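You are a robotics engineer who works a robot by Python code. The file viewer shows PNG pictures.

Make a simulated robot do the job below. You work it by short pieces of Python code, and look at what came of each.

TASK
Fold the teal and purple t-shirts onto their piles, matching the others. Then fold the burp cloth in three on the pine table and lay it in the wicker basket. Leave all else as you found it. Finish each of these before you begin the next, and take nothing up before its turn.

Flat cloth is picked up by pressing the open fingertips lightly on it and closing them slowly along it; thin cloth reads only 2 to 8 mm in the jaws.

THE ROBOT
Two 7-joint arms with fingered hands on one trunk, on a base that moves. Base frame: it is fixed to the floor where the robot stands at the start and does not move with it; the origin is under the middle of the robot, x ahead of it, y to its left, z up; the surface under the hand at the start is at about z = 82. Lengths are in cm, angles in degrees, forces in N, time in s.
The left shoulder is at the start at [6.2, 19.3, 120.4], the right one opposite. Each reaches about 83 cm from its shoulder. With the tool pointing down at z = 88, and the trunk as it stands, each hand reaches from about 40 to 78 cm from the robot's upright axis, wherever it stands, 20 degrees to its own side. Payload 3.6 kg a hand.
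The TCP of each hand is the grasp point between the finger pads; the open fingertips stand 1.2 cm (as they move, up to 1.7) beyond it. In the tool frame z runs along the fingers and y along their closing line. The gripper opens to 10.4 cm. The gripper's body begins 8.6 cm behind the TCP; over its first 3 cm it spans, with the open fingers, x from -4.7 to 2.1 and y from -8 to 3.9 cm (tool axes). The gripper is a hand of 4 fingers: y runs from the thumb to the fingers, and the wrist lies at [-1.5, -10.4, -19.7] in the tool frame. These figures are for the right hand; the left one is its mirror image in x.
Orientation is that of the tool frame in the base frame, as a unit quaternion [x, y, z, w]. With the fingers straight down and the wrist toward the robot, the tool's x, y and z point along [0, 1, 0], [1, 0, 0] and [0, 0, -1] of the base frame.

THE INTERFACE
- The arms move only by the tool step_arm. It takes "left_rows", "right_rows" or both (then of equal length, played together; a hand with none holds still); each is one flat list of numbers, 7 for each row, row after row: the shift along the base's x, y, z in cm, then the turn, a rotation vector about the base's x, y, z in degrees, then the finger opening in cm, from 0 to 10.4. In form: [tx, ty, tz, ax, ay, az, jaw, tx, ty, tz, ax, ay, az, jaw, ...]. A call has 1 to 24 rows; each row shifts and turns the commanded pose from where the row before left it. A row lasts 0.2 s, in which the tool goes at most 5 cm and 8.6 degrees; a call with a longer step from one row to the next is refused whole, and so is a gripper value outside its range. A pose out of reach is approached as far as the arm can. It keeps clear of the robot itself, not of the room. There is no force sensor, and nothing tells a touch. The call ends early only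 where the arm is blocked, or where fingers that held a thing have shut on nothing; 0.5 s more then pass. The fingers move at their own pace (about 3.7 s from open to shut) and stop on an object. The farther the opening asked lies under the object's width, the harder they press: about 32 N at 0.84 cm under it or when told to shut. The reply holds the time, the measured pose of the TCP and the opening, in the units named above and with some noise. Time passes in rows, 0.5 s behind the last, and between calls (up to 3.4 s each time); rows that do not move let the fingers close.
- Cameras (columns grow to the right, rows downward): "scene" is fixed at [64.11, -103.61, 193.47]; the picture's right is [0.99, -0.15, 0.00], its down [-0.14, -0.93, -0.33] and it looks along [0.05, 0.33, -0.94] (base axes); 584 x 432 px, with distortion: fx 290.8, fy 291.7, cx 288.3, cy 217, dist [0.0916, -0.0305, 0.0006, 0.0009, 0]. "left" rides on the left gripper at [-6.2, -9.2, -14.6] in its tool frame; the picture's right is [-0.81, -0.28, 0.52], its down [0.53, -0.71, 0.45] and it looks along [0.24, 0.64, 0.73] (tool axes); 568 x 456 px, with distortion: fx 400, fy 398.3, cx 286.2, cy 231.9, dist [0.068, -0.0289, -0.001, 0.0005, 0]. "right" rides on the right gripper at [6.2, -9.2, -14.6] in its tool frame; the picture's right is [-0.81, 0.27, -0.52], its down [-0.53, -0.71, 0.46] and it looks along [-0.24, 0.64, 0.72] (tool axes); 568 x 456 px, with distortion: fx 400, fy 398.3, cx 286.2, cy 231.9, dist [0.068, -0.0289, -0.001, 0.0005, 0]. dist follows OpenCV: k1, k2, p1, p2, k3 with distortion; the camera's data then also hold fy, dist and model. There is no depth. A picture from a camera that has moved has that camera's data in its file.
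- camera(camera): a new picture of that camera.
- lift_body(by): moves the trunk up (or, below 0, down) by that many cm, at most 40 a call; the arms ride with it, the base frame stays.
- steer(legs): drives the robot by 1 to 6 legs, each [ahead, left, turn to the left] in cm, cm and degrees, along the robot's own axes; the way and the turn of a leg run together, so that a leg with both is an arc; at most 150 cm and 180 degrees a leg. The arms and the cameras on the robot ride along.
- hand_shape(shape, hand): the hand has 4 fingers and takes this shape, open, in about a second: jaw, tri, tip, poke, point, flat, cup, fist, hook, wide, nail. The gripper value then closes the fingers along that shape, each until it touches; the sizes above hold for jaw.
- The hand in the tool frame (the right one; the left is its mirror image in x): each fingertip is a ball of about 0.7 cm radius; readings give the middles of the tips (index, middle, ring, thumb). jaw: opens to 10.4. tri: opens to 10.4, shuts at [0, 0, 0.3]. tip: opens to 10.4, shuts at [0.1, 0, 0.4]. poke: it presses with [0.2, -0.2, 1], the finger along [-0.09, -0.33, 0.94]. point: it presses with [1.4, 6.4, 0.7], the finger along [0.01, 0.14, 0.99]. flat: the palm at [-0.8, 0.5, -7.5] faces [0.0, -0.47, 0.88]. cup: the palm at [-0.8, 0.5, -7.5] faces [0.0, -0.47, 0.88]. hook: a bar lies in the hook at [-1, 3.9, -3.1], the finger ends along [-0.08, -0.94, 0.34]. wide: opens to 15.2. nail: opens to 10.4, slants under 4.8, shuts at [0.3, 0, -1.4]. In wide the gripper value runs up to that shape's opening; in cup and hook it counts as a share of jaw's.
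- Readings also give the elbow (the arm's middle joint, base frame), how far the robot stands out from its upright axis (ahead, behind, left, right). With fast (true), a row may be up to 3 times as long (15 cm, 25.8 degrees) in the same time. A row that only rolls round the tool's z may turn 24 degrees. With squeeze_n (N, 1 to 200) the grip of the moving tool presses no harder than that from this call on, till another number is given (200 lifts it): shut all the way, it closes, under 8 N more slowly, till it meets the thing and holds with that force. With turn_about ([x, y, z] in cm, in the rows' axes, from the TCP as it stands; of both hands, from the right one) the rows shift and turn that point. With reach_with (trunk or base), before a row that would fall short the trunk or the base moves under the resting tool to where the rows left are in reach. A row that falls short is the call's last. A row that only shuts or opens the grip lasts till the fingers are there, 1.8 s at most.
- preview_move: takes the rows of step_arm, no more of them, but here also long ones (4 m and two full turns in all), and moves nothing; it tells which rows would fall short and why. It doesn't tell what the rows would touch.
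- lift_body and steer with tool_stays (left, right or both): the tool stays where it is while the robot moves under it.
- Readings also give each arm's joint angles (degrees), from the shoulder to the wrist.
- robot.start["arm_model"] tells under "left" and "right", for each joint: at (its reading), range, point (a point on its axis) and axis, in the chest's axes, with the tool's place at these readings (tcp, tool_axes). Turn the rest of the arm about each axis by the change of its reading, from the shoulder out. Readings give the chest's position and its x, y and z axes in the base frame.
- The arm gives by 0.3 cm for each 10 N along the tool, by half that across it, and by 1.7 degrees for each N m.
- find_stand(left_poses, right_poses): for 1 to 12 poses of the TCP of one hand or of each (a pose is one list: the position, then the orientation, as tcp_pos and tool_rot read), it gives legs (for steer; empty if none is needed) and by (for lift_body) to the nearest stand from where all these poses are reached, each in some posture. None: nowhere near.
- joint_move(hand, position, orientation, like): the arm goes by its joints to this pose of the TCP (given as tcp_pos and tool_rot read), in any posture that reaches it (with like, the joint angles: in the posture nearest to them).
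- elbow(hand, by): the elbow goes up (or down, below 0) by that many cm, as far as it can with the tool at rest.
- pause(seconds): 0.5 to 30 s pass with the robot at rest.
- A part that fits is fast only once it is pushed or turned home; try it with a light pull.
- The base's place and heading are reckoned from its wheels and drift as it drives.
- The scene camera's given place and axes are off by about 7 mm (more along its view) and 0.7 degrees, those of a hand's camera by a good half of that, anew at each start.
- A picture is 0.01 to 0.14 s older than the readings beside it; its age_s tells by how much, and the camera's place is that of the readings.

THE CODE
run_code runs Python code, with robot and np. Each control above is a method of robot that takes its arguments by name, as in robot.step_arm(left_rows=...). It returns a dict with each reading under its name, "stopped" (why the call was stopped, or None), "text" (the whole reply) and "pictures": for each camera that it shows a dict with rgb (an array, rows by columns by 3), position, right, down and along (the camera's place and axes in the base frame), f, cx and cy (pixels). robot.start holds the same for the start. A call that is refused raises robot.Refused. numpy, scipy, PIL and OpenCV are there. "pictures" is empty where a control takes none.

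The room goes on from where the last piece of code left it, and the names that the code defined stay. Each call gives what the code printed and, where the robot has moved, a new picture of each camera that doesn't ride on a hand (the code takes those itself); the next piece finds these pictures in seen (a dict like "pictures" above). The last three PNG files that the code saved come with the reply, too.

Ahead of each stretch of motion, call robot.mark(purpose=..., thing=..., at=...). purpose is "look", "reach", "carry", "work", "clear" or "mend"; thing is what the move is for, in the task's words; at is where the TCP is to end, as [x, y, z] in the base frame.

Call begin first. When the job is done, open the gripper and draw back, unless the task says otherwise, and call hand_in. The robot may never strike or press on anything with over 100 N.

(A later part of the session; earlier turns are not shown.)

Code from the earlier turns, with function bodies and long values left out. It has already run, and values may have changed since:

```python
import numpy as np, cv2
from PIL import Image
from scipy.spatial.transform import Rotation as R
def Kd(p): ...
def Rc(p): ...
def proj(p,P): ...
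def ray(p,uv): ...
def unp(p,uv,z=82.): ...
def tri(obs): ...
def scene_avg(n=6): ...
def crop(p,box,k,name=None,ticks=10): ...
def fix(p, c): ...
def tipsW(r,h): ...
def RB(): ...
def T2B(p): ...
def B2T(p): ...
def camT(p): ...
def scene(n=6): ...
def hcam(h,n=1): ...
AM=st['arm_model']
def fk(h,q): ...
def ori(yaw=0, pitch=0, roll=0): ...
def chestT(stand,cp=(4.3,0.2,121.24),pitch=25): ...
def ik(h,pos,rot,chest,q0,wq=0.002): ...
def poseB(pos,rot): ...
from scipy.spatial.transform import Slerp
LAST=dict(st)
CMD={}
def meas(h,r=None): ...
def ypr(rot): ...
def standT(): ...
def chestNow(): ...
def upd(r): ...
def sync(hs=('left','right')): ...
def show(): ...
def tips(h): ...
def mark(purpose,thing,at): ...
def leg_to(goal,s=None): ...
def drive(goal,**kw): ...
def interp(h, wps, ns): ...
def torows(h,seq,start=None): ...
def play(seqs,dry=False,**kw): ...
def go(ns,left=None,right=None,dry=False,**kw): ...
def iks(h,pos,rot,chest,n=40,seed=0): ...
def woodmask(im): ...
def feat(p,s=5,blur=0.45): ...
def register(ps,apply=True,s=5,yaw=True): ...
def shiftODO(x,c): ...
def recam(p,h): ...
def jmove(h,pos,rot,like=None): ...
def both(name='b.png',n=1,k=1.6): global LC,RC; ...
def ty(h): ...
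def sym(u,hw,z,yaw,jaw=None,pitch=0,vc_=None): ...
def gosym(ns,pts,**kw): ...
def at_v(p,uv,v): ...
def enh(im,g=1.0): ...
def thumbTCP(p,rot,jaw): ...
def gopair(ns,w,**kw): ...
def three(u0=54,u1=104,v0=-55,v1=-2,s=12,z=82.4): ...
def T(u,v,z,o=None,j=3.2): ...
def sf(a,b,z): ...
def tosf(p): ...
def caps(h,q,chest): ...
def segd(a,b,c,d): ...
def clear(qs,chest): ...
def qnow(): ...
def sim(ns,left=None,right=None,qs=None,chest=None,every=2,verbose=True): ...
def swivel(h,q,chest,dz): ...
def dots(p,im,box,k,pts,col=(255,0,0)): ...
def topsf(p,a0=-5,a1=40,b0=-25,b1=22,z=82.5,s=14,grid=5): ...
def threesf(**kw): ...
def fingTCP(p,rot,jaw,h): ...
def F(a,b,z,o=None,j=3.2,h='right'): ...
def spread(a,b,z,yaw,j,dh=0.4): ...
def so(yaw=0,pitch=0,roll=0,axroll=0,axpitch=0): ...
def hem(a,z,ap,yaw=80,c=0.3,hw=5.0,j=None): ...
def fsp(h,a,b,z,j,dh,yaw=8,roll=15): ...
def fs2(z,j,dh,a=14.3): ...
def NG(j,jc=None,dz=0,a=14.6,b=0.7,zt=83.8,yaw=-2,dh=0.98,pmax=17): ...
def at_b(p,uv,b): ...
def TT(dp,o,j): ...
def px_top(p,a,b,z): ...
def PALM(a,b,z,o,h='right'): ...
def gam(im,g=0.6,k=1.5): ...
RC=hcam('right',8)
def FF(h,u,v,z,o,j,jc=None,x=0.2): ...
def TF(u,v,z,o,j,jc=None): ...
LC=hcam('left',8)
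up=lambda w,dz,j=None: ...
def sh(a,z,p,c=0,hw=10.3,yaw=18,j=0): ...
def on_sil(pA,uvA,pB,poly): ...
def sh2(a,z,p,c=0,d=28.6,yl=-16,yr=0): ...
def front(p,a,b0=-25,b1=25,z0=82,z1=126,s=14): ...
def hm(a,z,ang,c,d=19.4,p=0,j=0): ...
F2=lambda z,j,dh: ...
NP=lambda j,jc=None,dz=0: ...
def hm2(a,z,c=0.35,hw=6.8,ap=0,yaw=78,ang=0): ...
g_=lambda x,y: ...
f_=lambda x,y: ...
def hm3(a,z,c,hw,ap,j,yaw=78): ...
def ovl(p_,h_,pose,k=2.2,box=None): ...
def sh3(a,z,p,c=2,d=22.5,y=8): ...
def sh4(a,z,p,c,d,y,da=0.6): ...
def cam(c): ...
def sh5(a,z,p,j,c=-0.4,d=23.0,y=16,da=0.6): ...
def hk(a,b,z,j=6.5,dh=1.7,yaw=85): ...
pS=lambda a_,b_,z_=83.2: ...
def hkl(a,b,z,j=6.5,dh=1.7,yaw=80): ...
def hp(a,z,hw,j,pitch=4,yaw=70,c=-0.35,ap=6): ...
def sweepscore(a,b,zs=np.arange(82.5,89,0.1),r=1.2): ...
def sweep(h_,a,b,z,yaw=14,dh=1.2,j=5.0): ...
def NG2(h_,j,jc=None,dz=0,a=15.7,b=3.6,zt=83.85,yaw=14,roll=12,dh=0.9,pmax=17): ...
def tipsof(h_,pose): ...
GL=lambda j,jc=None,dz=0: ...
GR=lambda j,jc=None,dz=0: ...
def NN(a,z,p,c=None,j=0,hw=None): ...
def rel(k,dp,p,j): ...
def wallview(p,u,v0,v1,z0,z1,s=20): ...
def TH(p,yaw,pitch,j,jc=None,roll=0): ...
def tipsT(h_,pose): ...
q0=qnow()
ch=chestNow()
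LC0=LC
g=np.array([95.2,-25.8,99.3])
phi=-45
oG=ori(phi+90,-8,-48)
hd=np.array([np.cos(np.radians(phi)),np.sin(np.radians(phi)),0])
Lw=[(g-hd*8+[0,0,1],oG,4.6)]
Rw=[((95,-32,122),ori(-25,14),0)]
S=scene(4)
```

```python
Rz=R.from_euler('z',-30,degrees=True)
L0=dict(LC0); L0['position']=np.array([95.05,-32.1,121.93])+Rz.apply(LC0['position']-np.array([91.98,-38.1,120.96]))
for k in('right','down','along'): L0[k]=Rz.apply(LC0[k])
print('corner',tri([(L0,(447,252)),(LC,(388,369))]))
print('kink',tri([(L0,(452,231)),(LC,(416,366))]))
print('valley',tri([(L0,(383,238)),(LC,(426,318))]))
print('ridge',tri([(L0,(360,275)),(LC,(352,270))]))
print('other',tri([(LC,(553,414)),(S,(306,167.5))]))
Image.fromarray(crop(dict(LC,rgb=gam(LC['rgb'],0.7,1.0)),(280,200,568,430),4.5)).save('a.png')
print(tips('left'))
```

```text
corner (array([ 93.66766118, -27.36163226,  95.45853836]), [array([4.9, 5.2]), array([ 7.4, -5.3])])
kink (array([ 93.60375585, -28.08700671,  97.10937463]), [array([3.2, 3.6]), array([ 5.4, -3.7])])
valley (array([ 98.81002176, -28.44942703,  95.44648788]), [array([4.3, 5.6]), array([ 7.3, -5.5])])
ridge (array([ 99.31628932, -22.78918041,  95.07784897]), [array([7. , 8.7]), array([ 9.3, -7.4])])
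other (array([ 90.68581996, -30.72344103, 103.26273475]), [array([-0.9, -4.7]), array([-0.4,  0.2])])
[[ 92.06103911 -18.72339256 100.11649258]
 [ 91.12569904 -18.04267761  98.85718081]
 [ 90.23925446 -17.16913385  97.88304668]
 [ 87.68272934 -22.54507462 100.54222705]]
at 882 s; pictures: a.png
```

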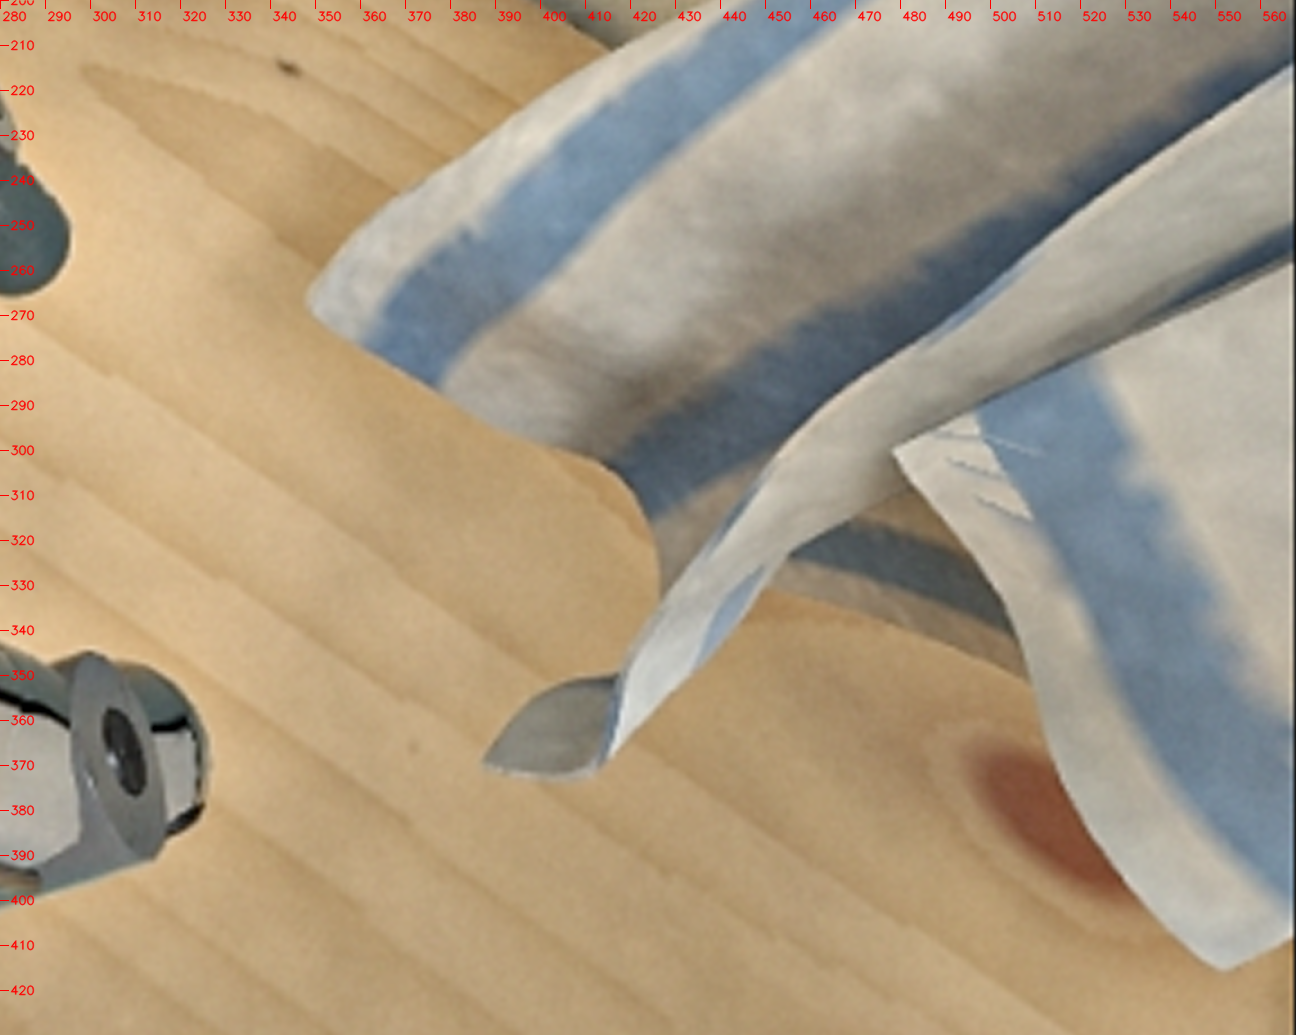

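```python
LC1=LC
g=np.array([95.3,-28.1,97.4]); phi=-39; oG=ori(phi+90,-10,-46); hd=np.array([np.cos(np.radians(phi)),np.sin(np.radians(phi)),0])
Lw=[(g-hd*3.2+[0,0,0.2],oG,4.6)]
sim([5,3],left=Lw+[(g,oG,4.6)]); go([5,3],left=Lw+[(g,oG,4.6)],dry=True)
mark('reach','burp cloth',g)
go([5],left=Lw)
both('b.png',4)
Image.fromarray(ovl(LC,'left',(g,oG,4.6),k=3.5,box=(230,180,568,456))).save('a.png')
```

```text
1:11.9 cam-thumb e0.0 low91upper | 3:10.4 cam-thumb e0.0 low90upper | 5:8.9 cam-thumb e0.0 low91upper | 7:7.5 cam-thumb e0.0 low91upper
{'left': [60, 14, -41, 113, 0, -94, 113], 'right': [139, 15, -88, 90, 62, -105, 92]}
left rows 8 max step 1.75 1.3
every row is in reach
left fingertips at the last pose, as now bent (base frame): [[85.8, -54.0, 97.0], [85.0, -53.1, 95.8], [84.2, -52.0, 94.9], [80.7, -56.8, 97.7]]
left [ 92.82 -26.2   97.56] [ 51.1 -10.1 -46. ] jaw 4.36 err [ 0.01 -0.11 -0.04] q [56, 17, -39, 120, 1, -96, 112] elb [62. -3. 96.]
right [ 95.06 -32.11 121.93] [-25.1  14.    0.1] jaw 0.75 err [ 0.06 -0.11 -0.07] q [139, 14, -88, 90, 62, -105, 92] elb [ 73. -54. 133.]
stand [ 37.9 -30.5   0.3] chest [ 42.4 -30.4 121.3] t 884.1
at 884 s; pictures: scene, b.png, a.png
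```

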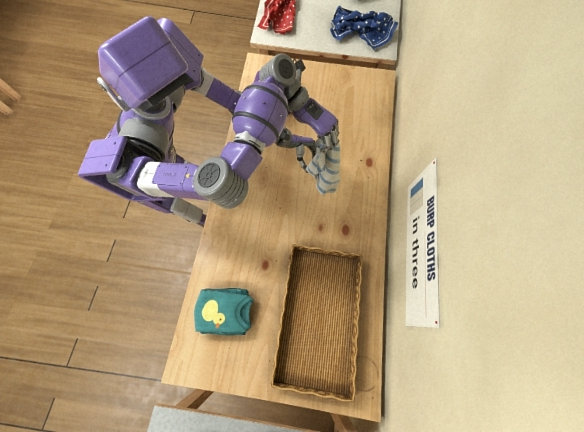

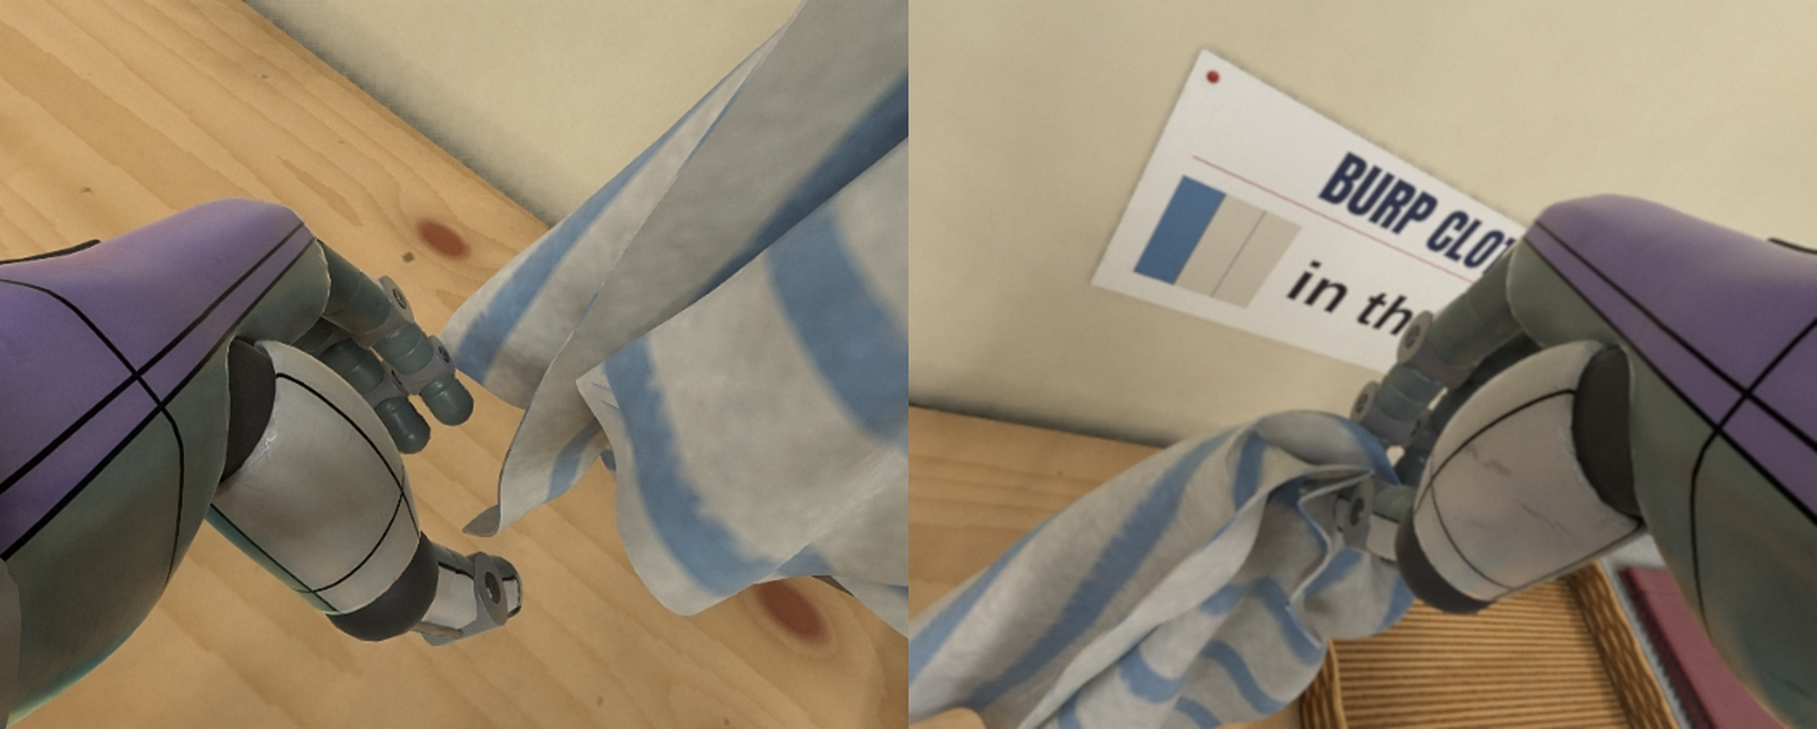

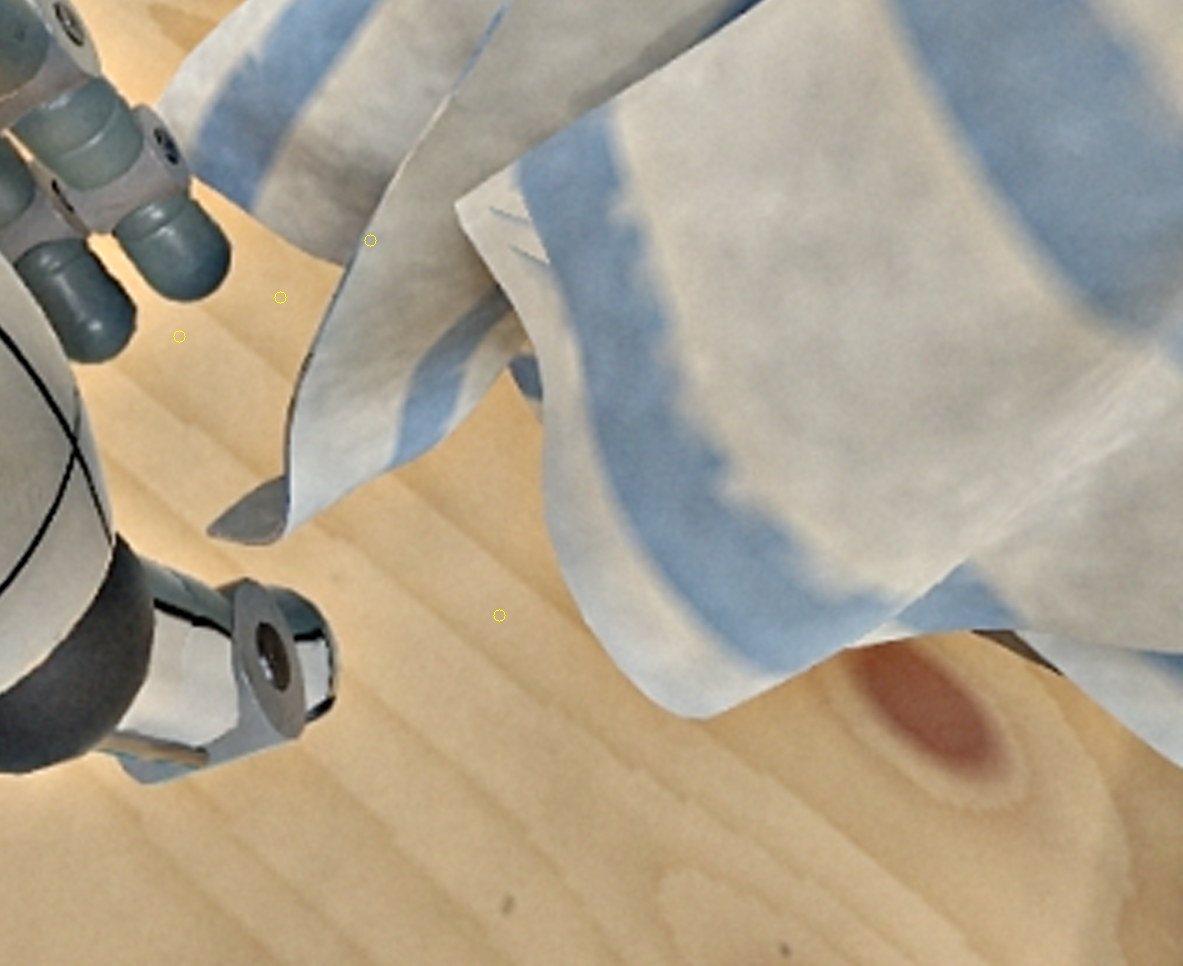

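```python
k=lambda x,y:(230+x/3.5,180+y/3.5)
print('corner',tri([(LC1,(387.5,369.5)),(LC,k(208,531))]))
print('kink',tri([(LC1,(414,369)),(LC,k(288,528))]))
print('FRcorner',tri([(LC1,(478.5,300.5)),(LC,k(456,206))]))
print('other',tri([(LC1,(552,415)),(LC,k(695,716))]))
print('stripe end',tri([(LC1,(436,346)),(LC,k(394,465))]))
print('ridge stripe',tri([(LC1,(377,286)),(LC,k(250,212))]))
print(LC1['position'],LC['position'],tips('left'))
```

```text
corner (array([ 92.98422457, -27.05664424,  95.48975088]), [array([-0. ,  0.3]), array([ 0.1, -0.3])])
kink (array([ 92.98228435, -27.86007121,  97.0364326 ]), [array([-0. ,  0.3]), array([ 0.1, -0.3])])
FRcorner (array([ 93.45046294, -27.05734618, 103.36120771]), [array([-0.1,  0.2]), array([ 0.1, -0.3])])
other (array([ 91.2499339 , -31.48756997, 102.32053748]), [array([-0. ,  0.2]), array([ 0. , -0.2])])
stripe end (array([ 94.5902868 , -28.39449507,  97.58355519]), [array([-0.4,  2.6]), array([ 0.9, -3. ])])
ridge stripe (array([ 97.64696013, -24.34522813,  95.81343435]), [array([ 0., -0.]), array([-0.,  0.])])
[ 79.5646017  -20.62728483 115.91804226] [ 83.74521935 -27.38182993 113.64484764] [[ 95.27062548 -24.41626892  97.10266502]
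 [ 94.13297513 -23.81910873  95.98295461]
 [ 93.11755826 -23.04190604  95.05414646]
 [ 91.23340273 -28.62270175  97.84922737]]
at 884 s; pictures: none, as the robot has not moved
```

```python
g=np.array([94.75,-28.1,97.2])-oG.apply([0.1,0,0.35])+[0,0.1,0]
print(g)
mark('reach','burp cloth',g)
go([3,9,2],left=[(g,oG,4.0),(g,oG,0),(g,oG,0)],squeeze_n=20)
both('b.png',4); print(np.round(LAST['left_fingertips'],2))
```

```text
[ 94.64275423 -27.84275501  97.51027787]
left [ 94.64 -27.92  97.48] [ 51.1 -10.1 -46. ] jaw 0.59 err [-0.01 -0.07 -0.03] q [59, 15, -41, 115, 0, -94, 113] elb [63. -5. 96.]
right [ 95.06 -32.11 121.93] [-25.1  14.    0.1] jaw 0.75 err [ 0.06 -0.11 -0.07] q [139, 14, -88, 90, 62, -105, 92] elb [ 73. -54. 133.]
stand [ 37.9 -30.5   0.3] chest [ 42.4 -30.4 121.4] t 889.2
[[-0.66  0.94  0.27]
 [ 0.94  0.7   0.22]
 [ 2.71  0.58 -0.05]
 [-0.1  -0.29  0.  ]]
at 889 s; pictures: scene, b.png
```

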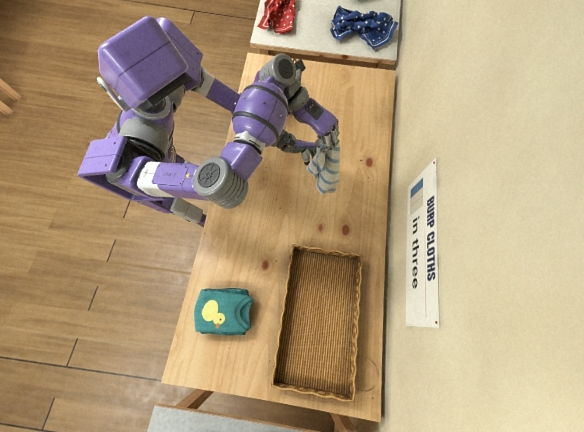

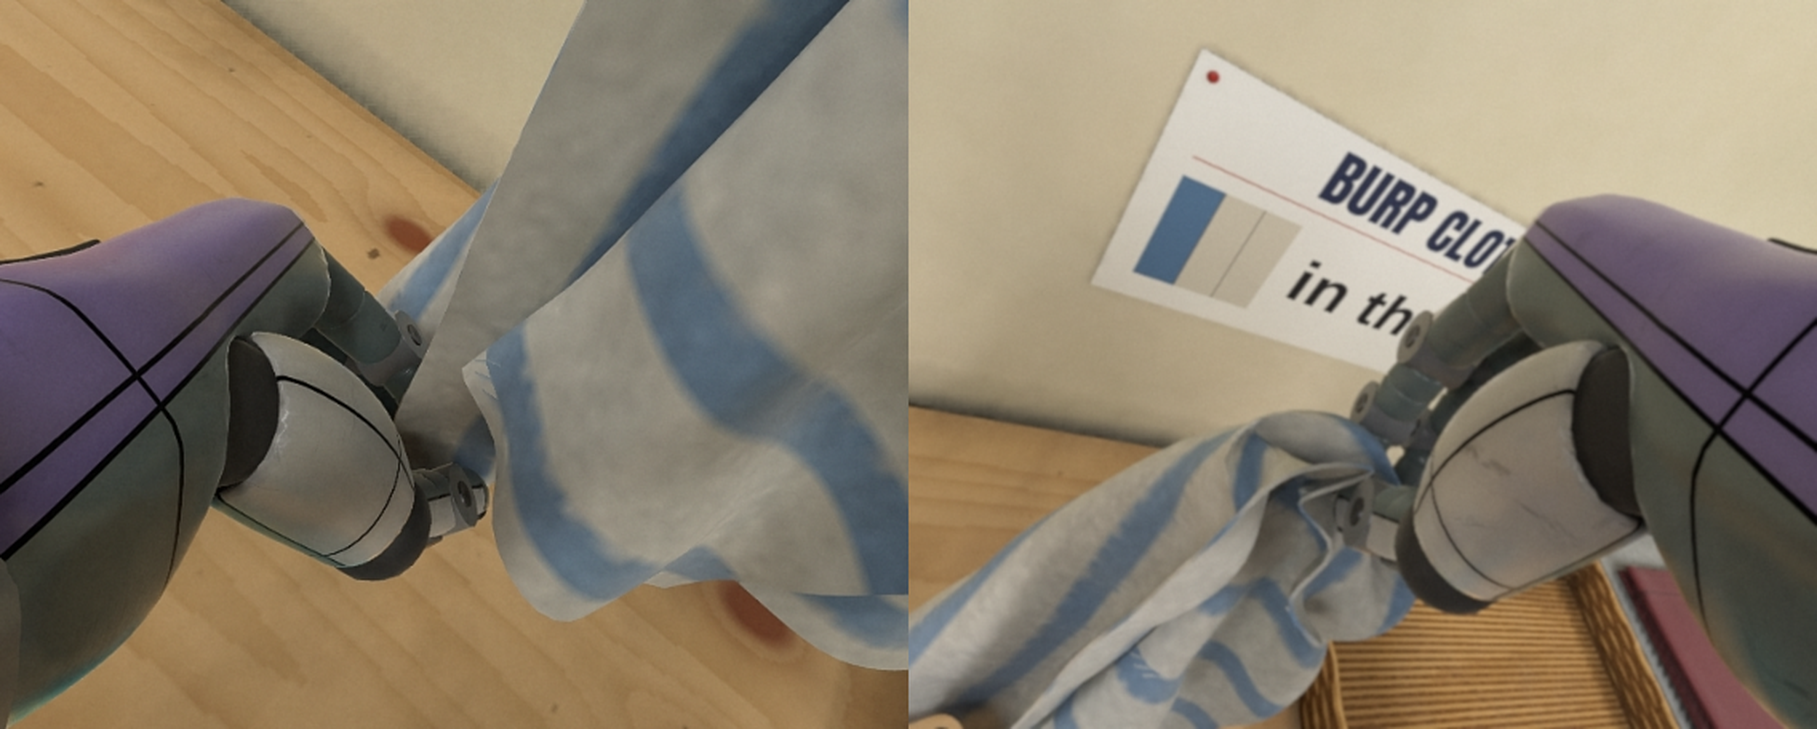

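```python
show()
pr0=CMD['right'][0].copy(); pr1=np.array([95,-39.5,117.5]); oL=ori(-5,8); oR=ori(5,8)
sl=Slerp([0,1],R.concatenate([CMD['left'][1],oL])); sr=Slerp([0,1],R.concatenate([CMD['right'][1],oR]))
Lw=[];Rw=[]
for t in (0.25,0.5,0.75,1.0):
    th=np.radians(10+80*t); d=24.6-0.6*t; pr=pr0+(pr1-pr0)*t
    Rw.append((pr,sr(t),0)); Lw.append((pr+[-0.4*(1-t),d*np.sin(th),-d*np.cos(th)],sl(t),0))
ns=[5,4,4,5]
sim(ns,left=Lw,right=Rw,every=3); r=go(ns,left=Lw,right=Rw,dry=True)
if 'every row is in reach' in r['text']:
    mark('work','burp cloth',Lw[-1][0]); go(ns,left=Lw,right=Rw)
    S=scene(4); both('b.png',4); Image.fromarray(crop(S,(265,80,375,225),7)).save('c.png')
```

```text
left [ 94.64 -27.92  97.48] [ 51.1 -10.1 -46. ] jaw 0.59 err [-0.01 -0.07 -0.03] q [59, 15, -41, 115, 0, -94, 113] elb [63. -5. 96.]
right [ 95.06 -32.11 121.93] [-25.1  14.    0.1] jaw 0.75 err [ 0.06 -0.11 -0.07] q [139, 14, -88, 90, 62, -105, 92] elb [ 73. -54. 133.]
stand [ 37.9 -30.5   0.3] chest [ 42.4 -30.4 121.4] t 889.2
2:8.3 cam-thumb e0.0 low93upper | 5:9.4 cam-thumb e0.0 low95upper | 8:9.3 cam-cam e0.0 low99upper | 11:8.4 cam-cam e0.0 low103upper | 14:8.3 cam-cam e0.0 low106upper | 17:9.1 cam-cam e0.0 low110upper
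{'left': [99, 33, -38, 106, 48, -104, 40], 'right': [132, 39, -84, 105, 68, -81, 62]}
left rows 18 max step 1.75 4.6
right rows 18 max step 0.57 1.9
every row is in reach
left fingertips at the last pose, as now bent (base frame): [[87.1, -43.8, 117.3], [87.5, -42.2, 117.4], [88.1, -40.6, 117.6], [86.2, -42.8, 117.4]]
right fingertips at the last pose, as now bent (base frame): [[80.8, -65.4, 117.2], [80.3, -67.1, 117.2], [79.5, -68.7, 117.4], [79.2, -65.5, 117.4]]
left [ 94.97 -15.61 117.45] [-5.   7.9 -0.1] jaw 0.49 err [-0.03 -0.11 -0.05] q [99, 33, -38, 106, 48, -104, 40] elb [ 71.   5. 115.]
right [ 95.05 -39.61 117.47] [4.9 8.  0.3] jaw 0.75 err [ 0.05 -0.11 -0.03] q [133, 40, -86, 105, 68, -80, 62] elb [ 69. -67. 129.]
stand [ 37.9 -30.5   0.3] chest [ 42.4 -30.4 121.3] t 893.4
at 895 s; pictures: scene, b.png, c.png
```

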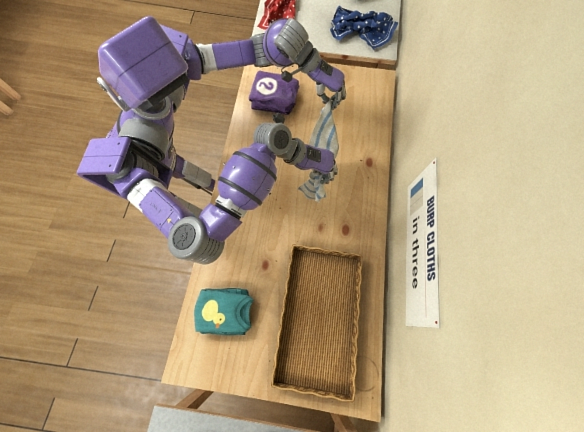

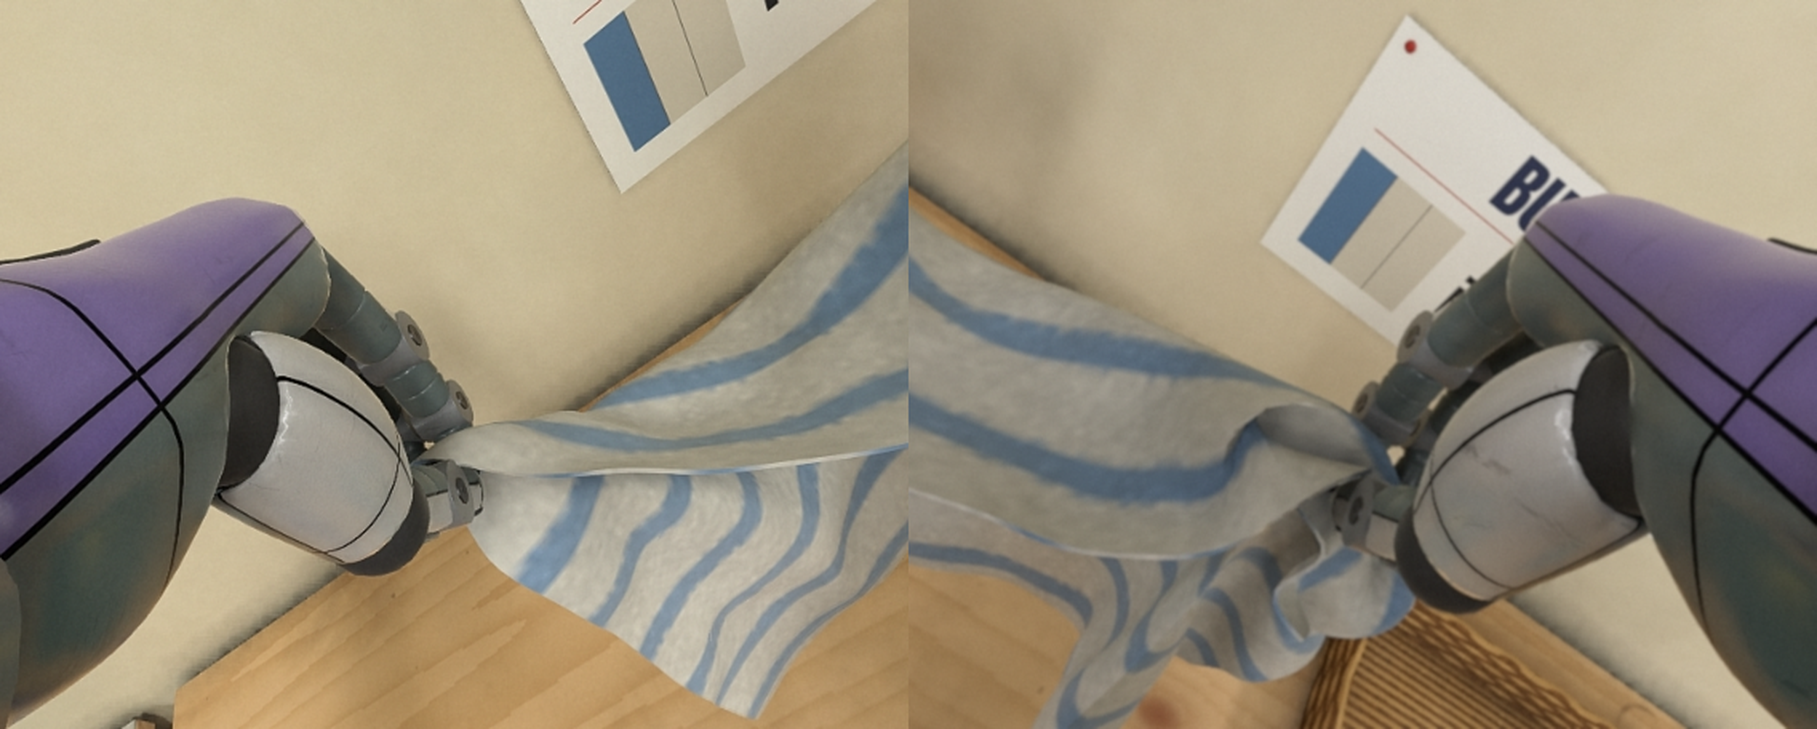

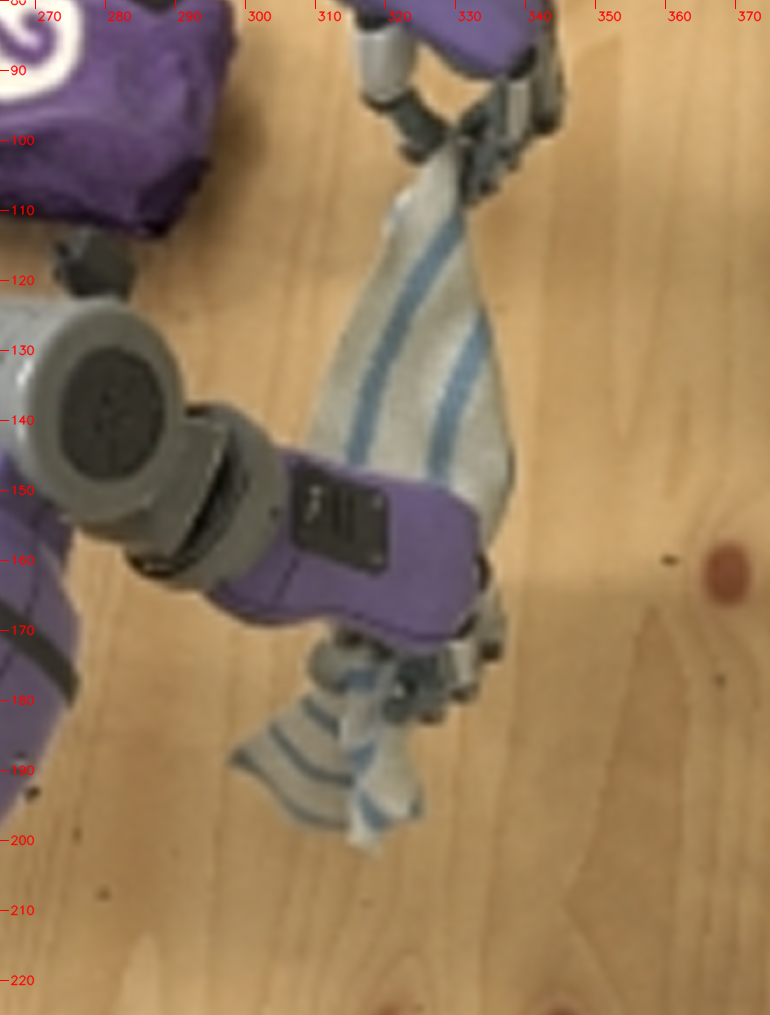

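```python
a=crop(dict(LC,rgb=gam(LC['rgb'],0.8,1.0)),(250,80,568,456),2.6)
b=crop(dict(RC,rgb=gam(RC['rgb'],0.8,1.0)),(0,80,340,456),2.6)
Image.fromarray(np.hstack([a,b])).save('a.png')
for u in (88,92,95,98):
    for nm,p_,uv in (('FL',LC,(472,449)),('ridgeS',S,(298,188)),('flap',S,(318,202))):
        v=ray(p_,uv)[0]
        if nm=='FL': t=(u-p_['position'][0])/v[0]; print(nm,np.round(p_['position']+v*t,1))
for z in (90,94,98): print(z,unp(S,(298,188),z)[0].round(1),np.round(proj(RC,unp(S,(298,188),z))))
```

```text
FL [ 88.  -18.9 113. ]
FL [ 92.  -17.3  98.3]
FL [ 95.  -16.   87.2]
FL [ 98.  -14.8  76.2]
90 [ 88.8 -32.6  90. ] [[-30. 492.]]
94 [ 88.9 -34.5  94. ] [[  2. 494.]]
98 [ 89.  -36.3  98. ] [[ 40. 496.]]
at 895 s; pictures: a.png
```

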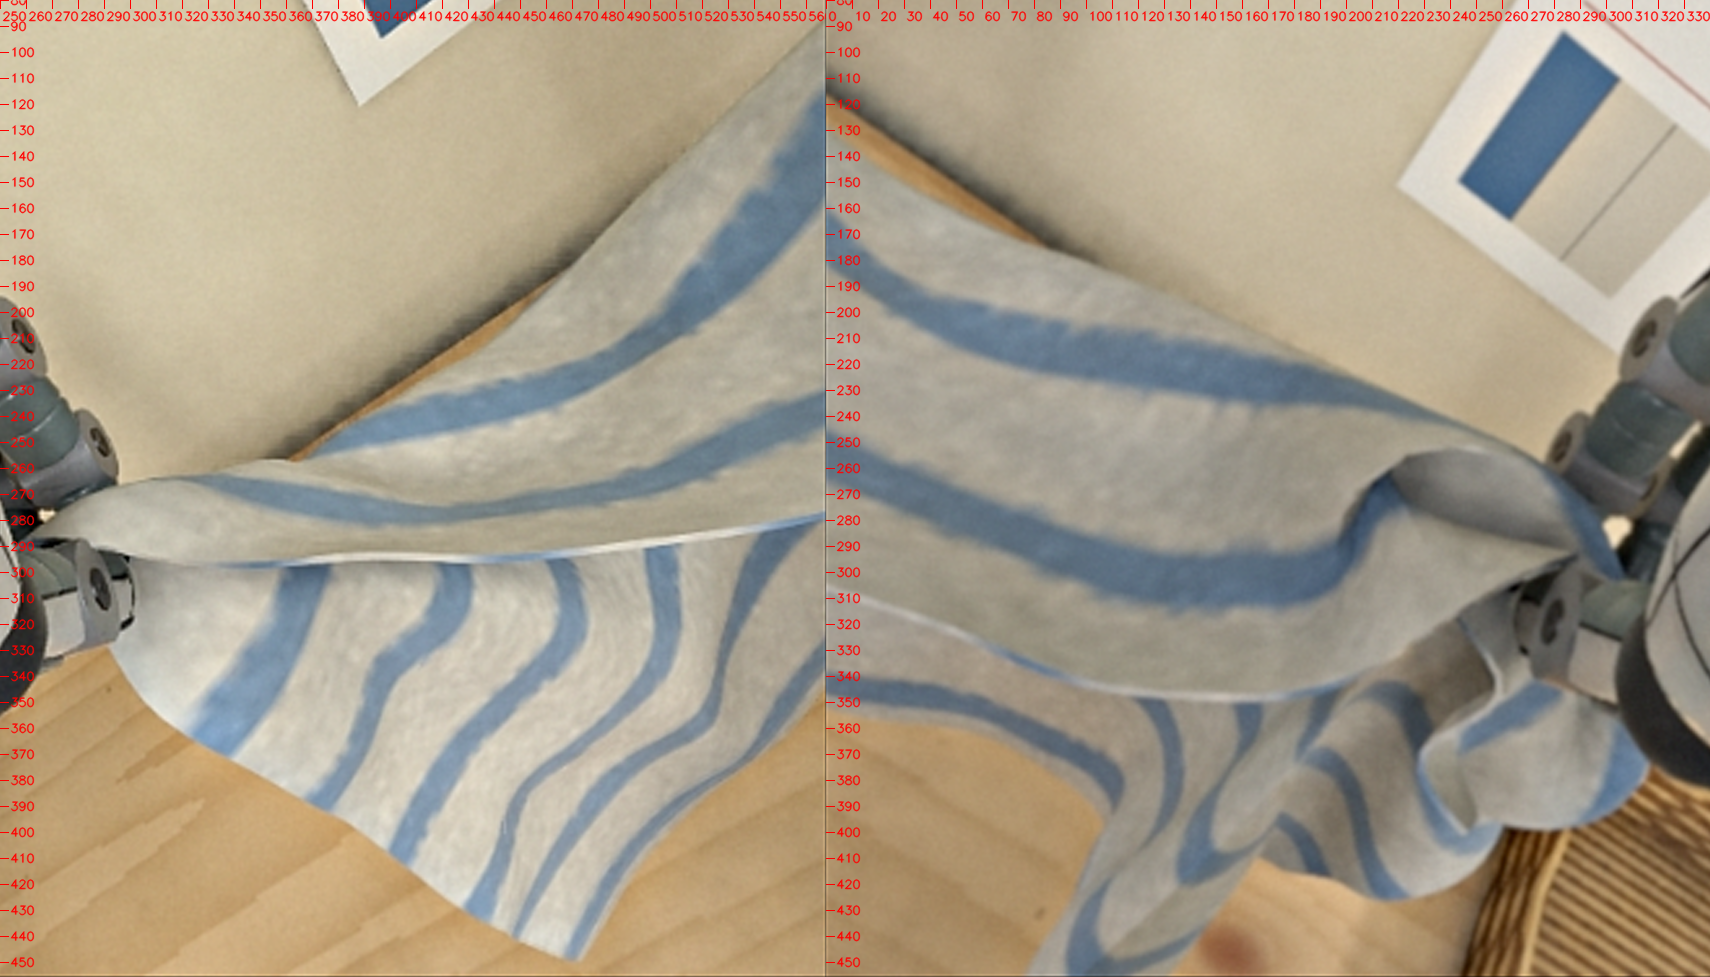

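```python
pl0=CMD['left'][0].copy()
for pl1,oL in [(np.array([95,-28.,128]),ori(20,28)),(np.array([95,-28.,128]),ori(20,38))]:
    oR=ori(-35,0,35)
    sl=Slerp([0,1],R.concatenate([CMD['left'][1],oL])); sr=Slerp([0,1],R.concatenate([CMD['right'][1],oR]))
    Lw=[];Rw=[]
    for t in (0.33,0.67,1.0):
        th=np.radians(90-72*t); d=24.0; pl=pl0+(pl1-pl0)*t
        Lw.append((pl,sl(t),0)); Rw.append((pl+[-1*t,-d*np.sin(th),-d*np.cos(th)],sr(t),0))
    ns=[5,4,5]
    print(Rw[-1][0])
    sim(ns+[8],left=Lw+[Lw[-1]],right=Rw+[((95,-33,96.5),ori(-51,-10,46),4)],every=3)
r=go(ns,left=Lw,right=Rw,dry=True)
```

```text
[ 94.         -35.41640786 105.17464361]
0:8.8 cam-cam e0.0 low110upper | 3:7.9 cam-cam e0.0 low112upper | 6:7.3 cam-cam e0.0 low113palm | 9:8.3 thumb-cam e0.0 low110palm | 12:7.0 thumb-cam e0.0 low109palm | 15:7.7 thumb-cam e0.0 low107palm | 18:9.7 thumb-cam e0.0 low103palm | 21:12.8 thumb-cam e0.0 low98palm
{'left': [130, 13, -70, 96, 37, -115, 78], 'right': [97, 34, -87, 114, 24, -84, 155]}
[ 94.         -35.41640786 105.17464361]
0:8.8 cam-cam e0.0 low110upper | 3:7.5 cam-cam e0.0 low111upper | 6:6.3 cam-cam e0.0 low113palm | 9:6.7 cam-cam e0.0 low110palm | 12:5.6 thumb-cam e0.0 low109palm | 15:6.3 thumb-cam e0.0 low107palm | 18:8.8 thumb-cam e0.0 low103palm | 21:12.3 thumb-cam e0.0 low98palm
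{'left': [130, 15, -75, 103, 29, -115, 81], 'right': [97, 34, -87, 114, 24, -84, 155]}
left rows 14 max step 1.45 3.3
right rows 14 max step 1.5 4.4
every row is in reach
left fingertips at the last pose, as now bent (base frame): [[83.8, -55.3, 128.2], [83.5, -53.7, 128.3], [83.1, -52.1, 128.3], [82.7, -54.8, 127.9]]
right fingertips at the last pose, as now bent (base frame): [[81.1, -62.0, 105.2], [79.9, -62.9, 104.2], [78.3, -63.4, 103.4], [79.7, -61.2, 105.2]]
at 895 s; pictures: scene
```

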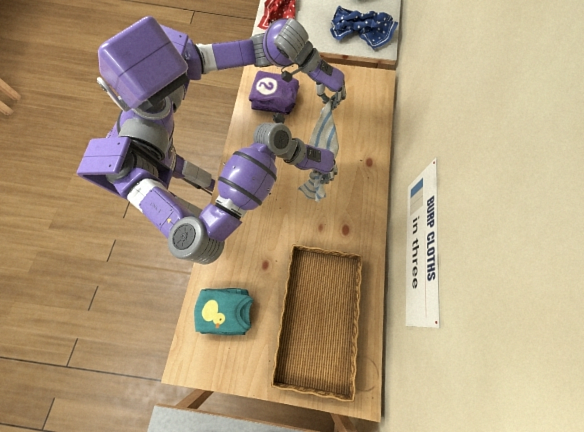

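```python
pl1,oL=np.array([95,-28.,128]),ori(18,28); oR=ori(-35,0,35)
sl=Slerp([0,1],R.concatenate([CMD['left'][1],oL])); sr=Slerp([0,1],R.concatenate([CMD['right'][1],oR]))
Lw=[];Rw=[]
for t in (0.33,0.67,1.0):
    th=np.radians(90-72*t); d=24.0; pl=pl0+(pl1-pl0)*t
    Lw.append((pl,sl(t),0)); Rw.append((pl+[-1*t,-d*np.sin(th),-d*np.cos(th)],sr(t),0))
ns=[5,4,5]
oP=ori(-45,-6,44)
R2=[(Rw[-1][0],oR,4.6),((89.5,-40,104),ori(-40,-3,40),4.6),((87.5,-40.5,100.5),oP,4.6)]
sim(ns+[6,4,3],left=Lw+[Lw[-1]]*3,right=Rw+R2,every=3)
r=go(ns+[6,4,3],left=Lw+[Lw[-1]]*3,right=Rw+R2,dry=True)
if 'every row is in reach' in r['text']:
    mark('mend','burp cloth',R2[-1][0]); go(ns,left=Lw,right=Rw); go([6,4,3],right=R2)
    S=scene(4); both('b.png',4); Image.fromarray(crop(S,(265,80,375,225),7)).save('c.png')
```

```text
2:8.3 cam-cam e0.0 low111upper | 5:7.4 cam-cam e0.0 low113upper | 8:8.2 cam-cam e0.0 low111palm | 11:7.3 thumb-cam e0.0 low109palm | 14:7.0 thumb-cam e0.0 low108palm | 17:7.0 thumb-cam e0.0 low108palm | 20:7.5 thumb-cam e0.0 low108palm | 23:11.7 thumb-cam e0.0 low106palm | 26:15.7 thumb-cam e0.0 low103palm
{'left': [128, 14, -67, 98, 35, -115, 75], 'right': [100, 54, -87, 137, 27, -85, 149]}
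left rows 27 max step 1.45 2.6
right rows 27 max step 2.19 4.4
every row is in reach
left fingertips at the last pose, as now bent (base frame): [[83.8, -55.4, 128.0], [83.6, -53.8, 128.2], [83.2, -52.1, 128.2], [82.7, -54.8, 127.9]]
right fingertips at the last pose, as now bent (base frame): [[73.3, -65.2, 100.5], [72.0, -65.6, 99.3], [70.5, -65.7, 98.4], [72.0, -64.2, 100.6]]
left [ 95.   -28.01 127.96] [18.  28.2  0.2] jaw 0.49 err [ 0.   -0.01 -0.04] q [136, 16, -78, 98, 45, -109, 82] elb [ 73.  -5. 132.]
right [ 94.06 -35.45 105.12] [-35.1   0.   35.2] jaw 0.75 err [ 0.06 -0.03 -0.05] q [112, 40, -86, 120, 40, -82, 129] elb [ 70. -68. 119.]
stand [ 37.9 -30.5   0.3] chest [ 42.4 -30.4 121.4] t 898.6
left [ 95.01 -28.03 127.94] [18.  28.2  0.2] jaw 0.49 err [ 0.01 -0.03 -0.06] q [136, 16, -78, 98, 45, -109, 82] elb [ 72.  -5. 132.]
right [ 87.52 -40.6  100.39] [-45.1  -6.2  44.1] jaw 4.39 err [ 0.02 -0.1  -0.11] q [100, 54, -88, 137, 26, -84, 149] elb [ 65. -73. 115.]
stand [ 37.9 -30.5   0.3] chest [ 42.4 -30.4 121.4] t 903.3
at 903 s; pictures: scene, b.png, c.png
```

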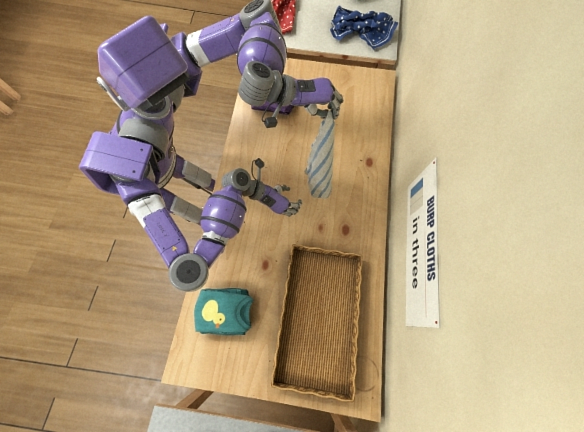

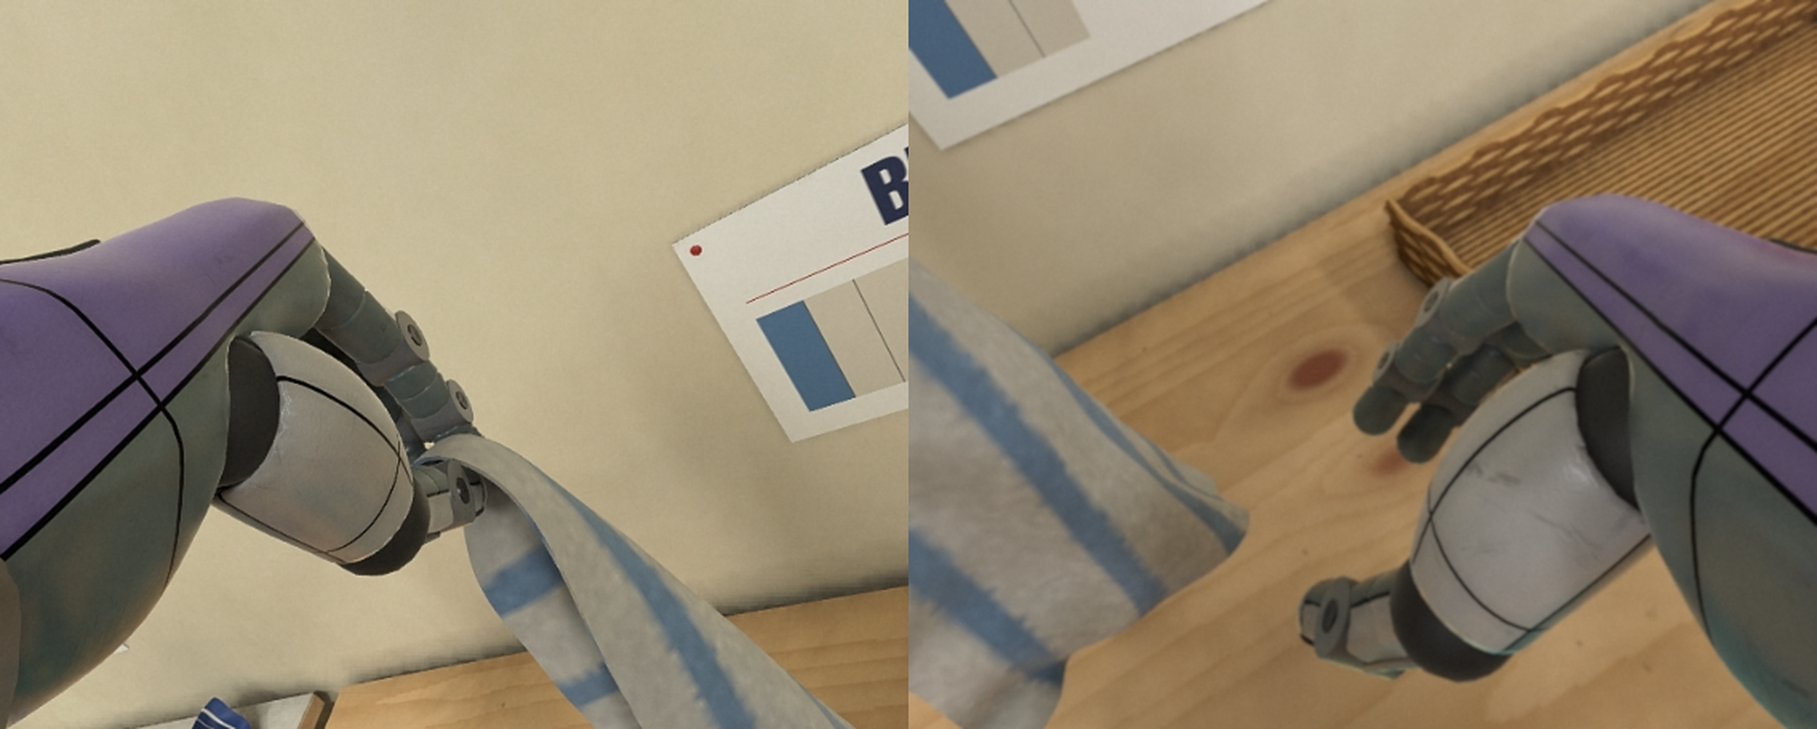

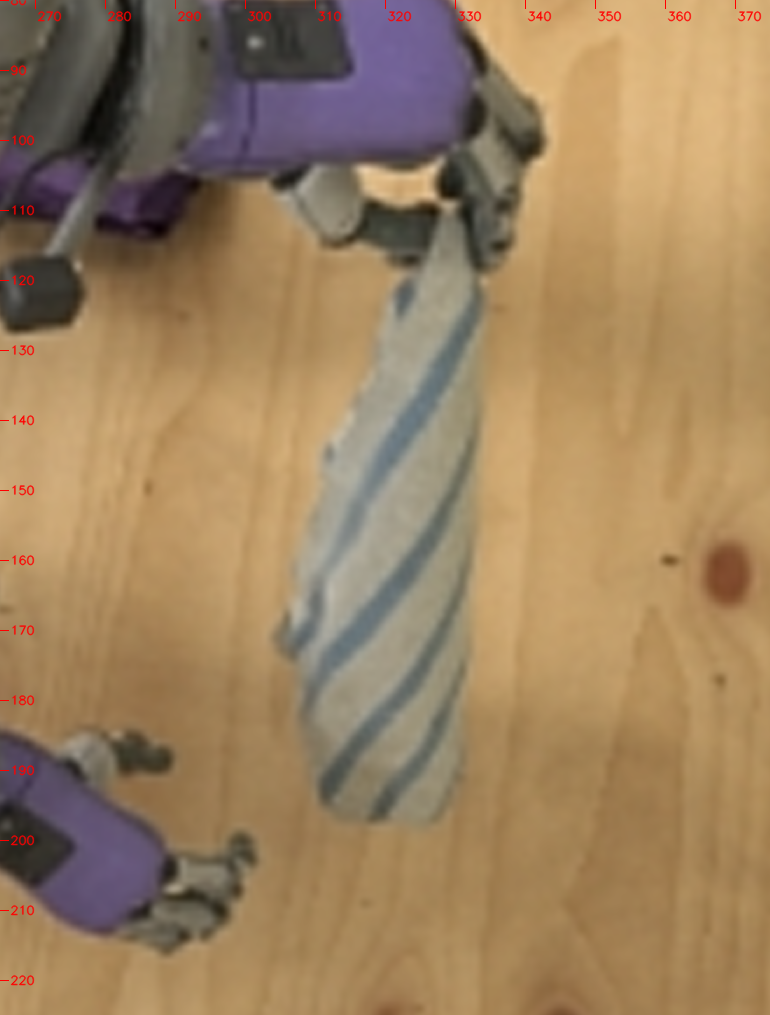

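```python
RC=hcam('right',8); S=scene(10)
Image.fromarray(crop(dict(RC,rgb=gam(RC['rgb'],0.7,1.0)),(0,150,300,456),3.4)).save('a.png')
Image.fromarray(crop(S,(290,135,345,205),14)).save('c.png')
print(tri([(RC,(148,382)),(S,(311,195))]),tri([(RC,(205,343)),(S,(319,196.5))]),tri([(RC,(80,425)),(S,(308,181))]),tri([(RC,(80,425)),(S,(307,173))]))
print(RC['position'])
```

```text
(array([ 94.56123826, -32.32031673,  89.53294815]), [array([30.6, -7.7]), array([ 1.6, -5.1])]) (array([ 97.3345353 , -34.1401108 ,  87.28360537]), [array([-5.2,  0. ]), array([-0.6,  0.9])]) (array([ 92.18011943, -29.24755788,  94.02217133]), [array([ 30.9, -13.2]), array([ 0.4, -4.3])]) (array([ 91.44157766, -28.48838403,  95.69186992]), [array([ 3.1, -1.2]), array([ 0.1, -0.4])])
[ 78.43527272 -39.25404293 116.15081556]
at 903 s; pictures: a.png, c.png
```

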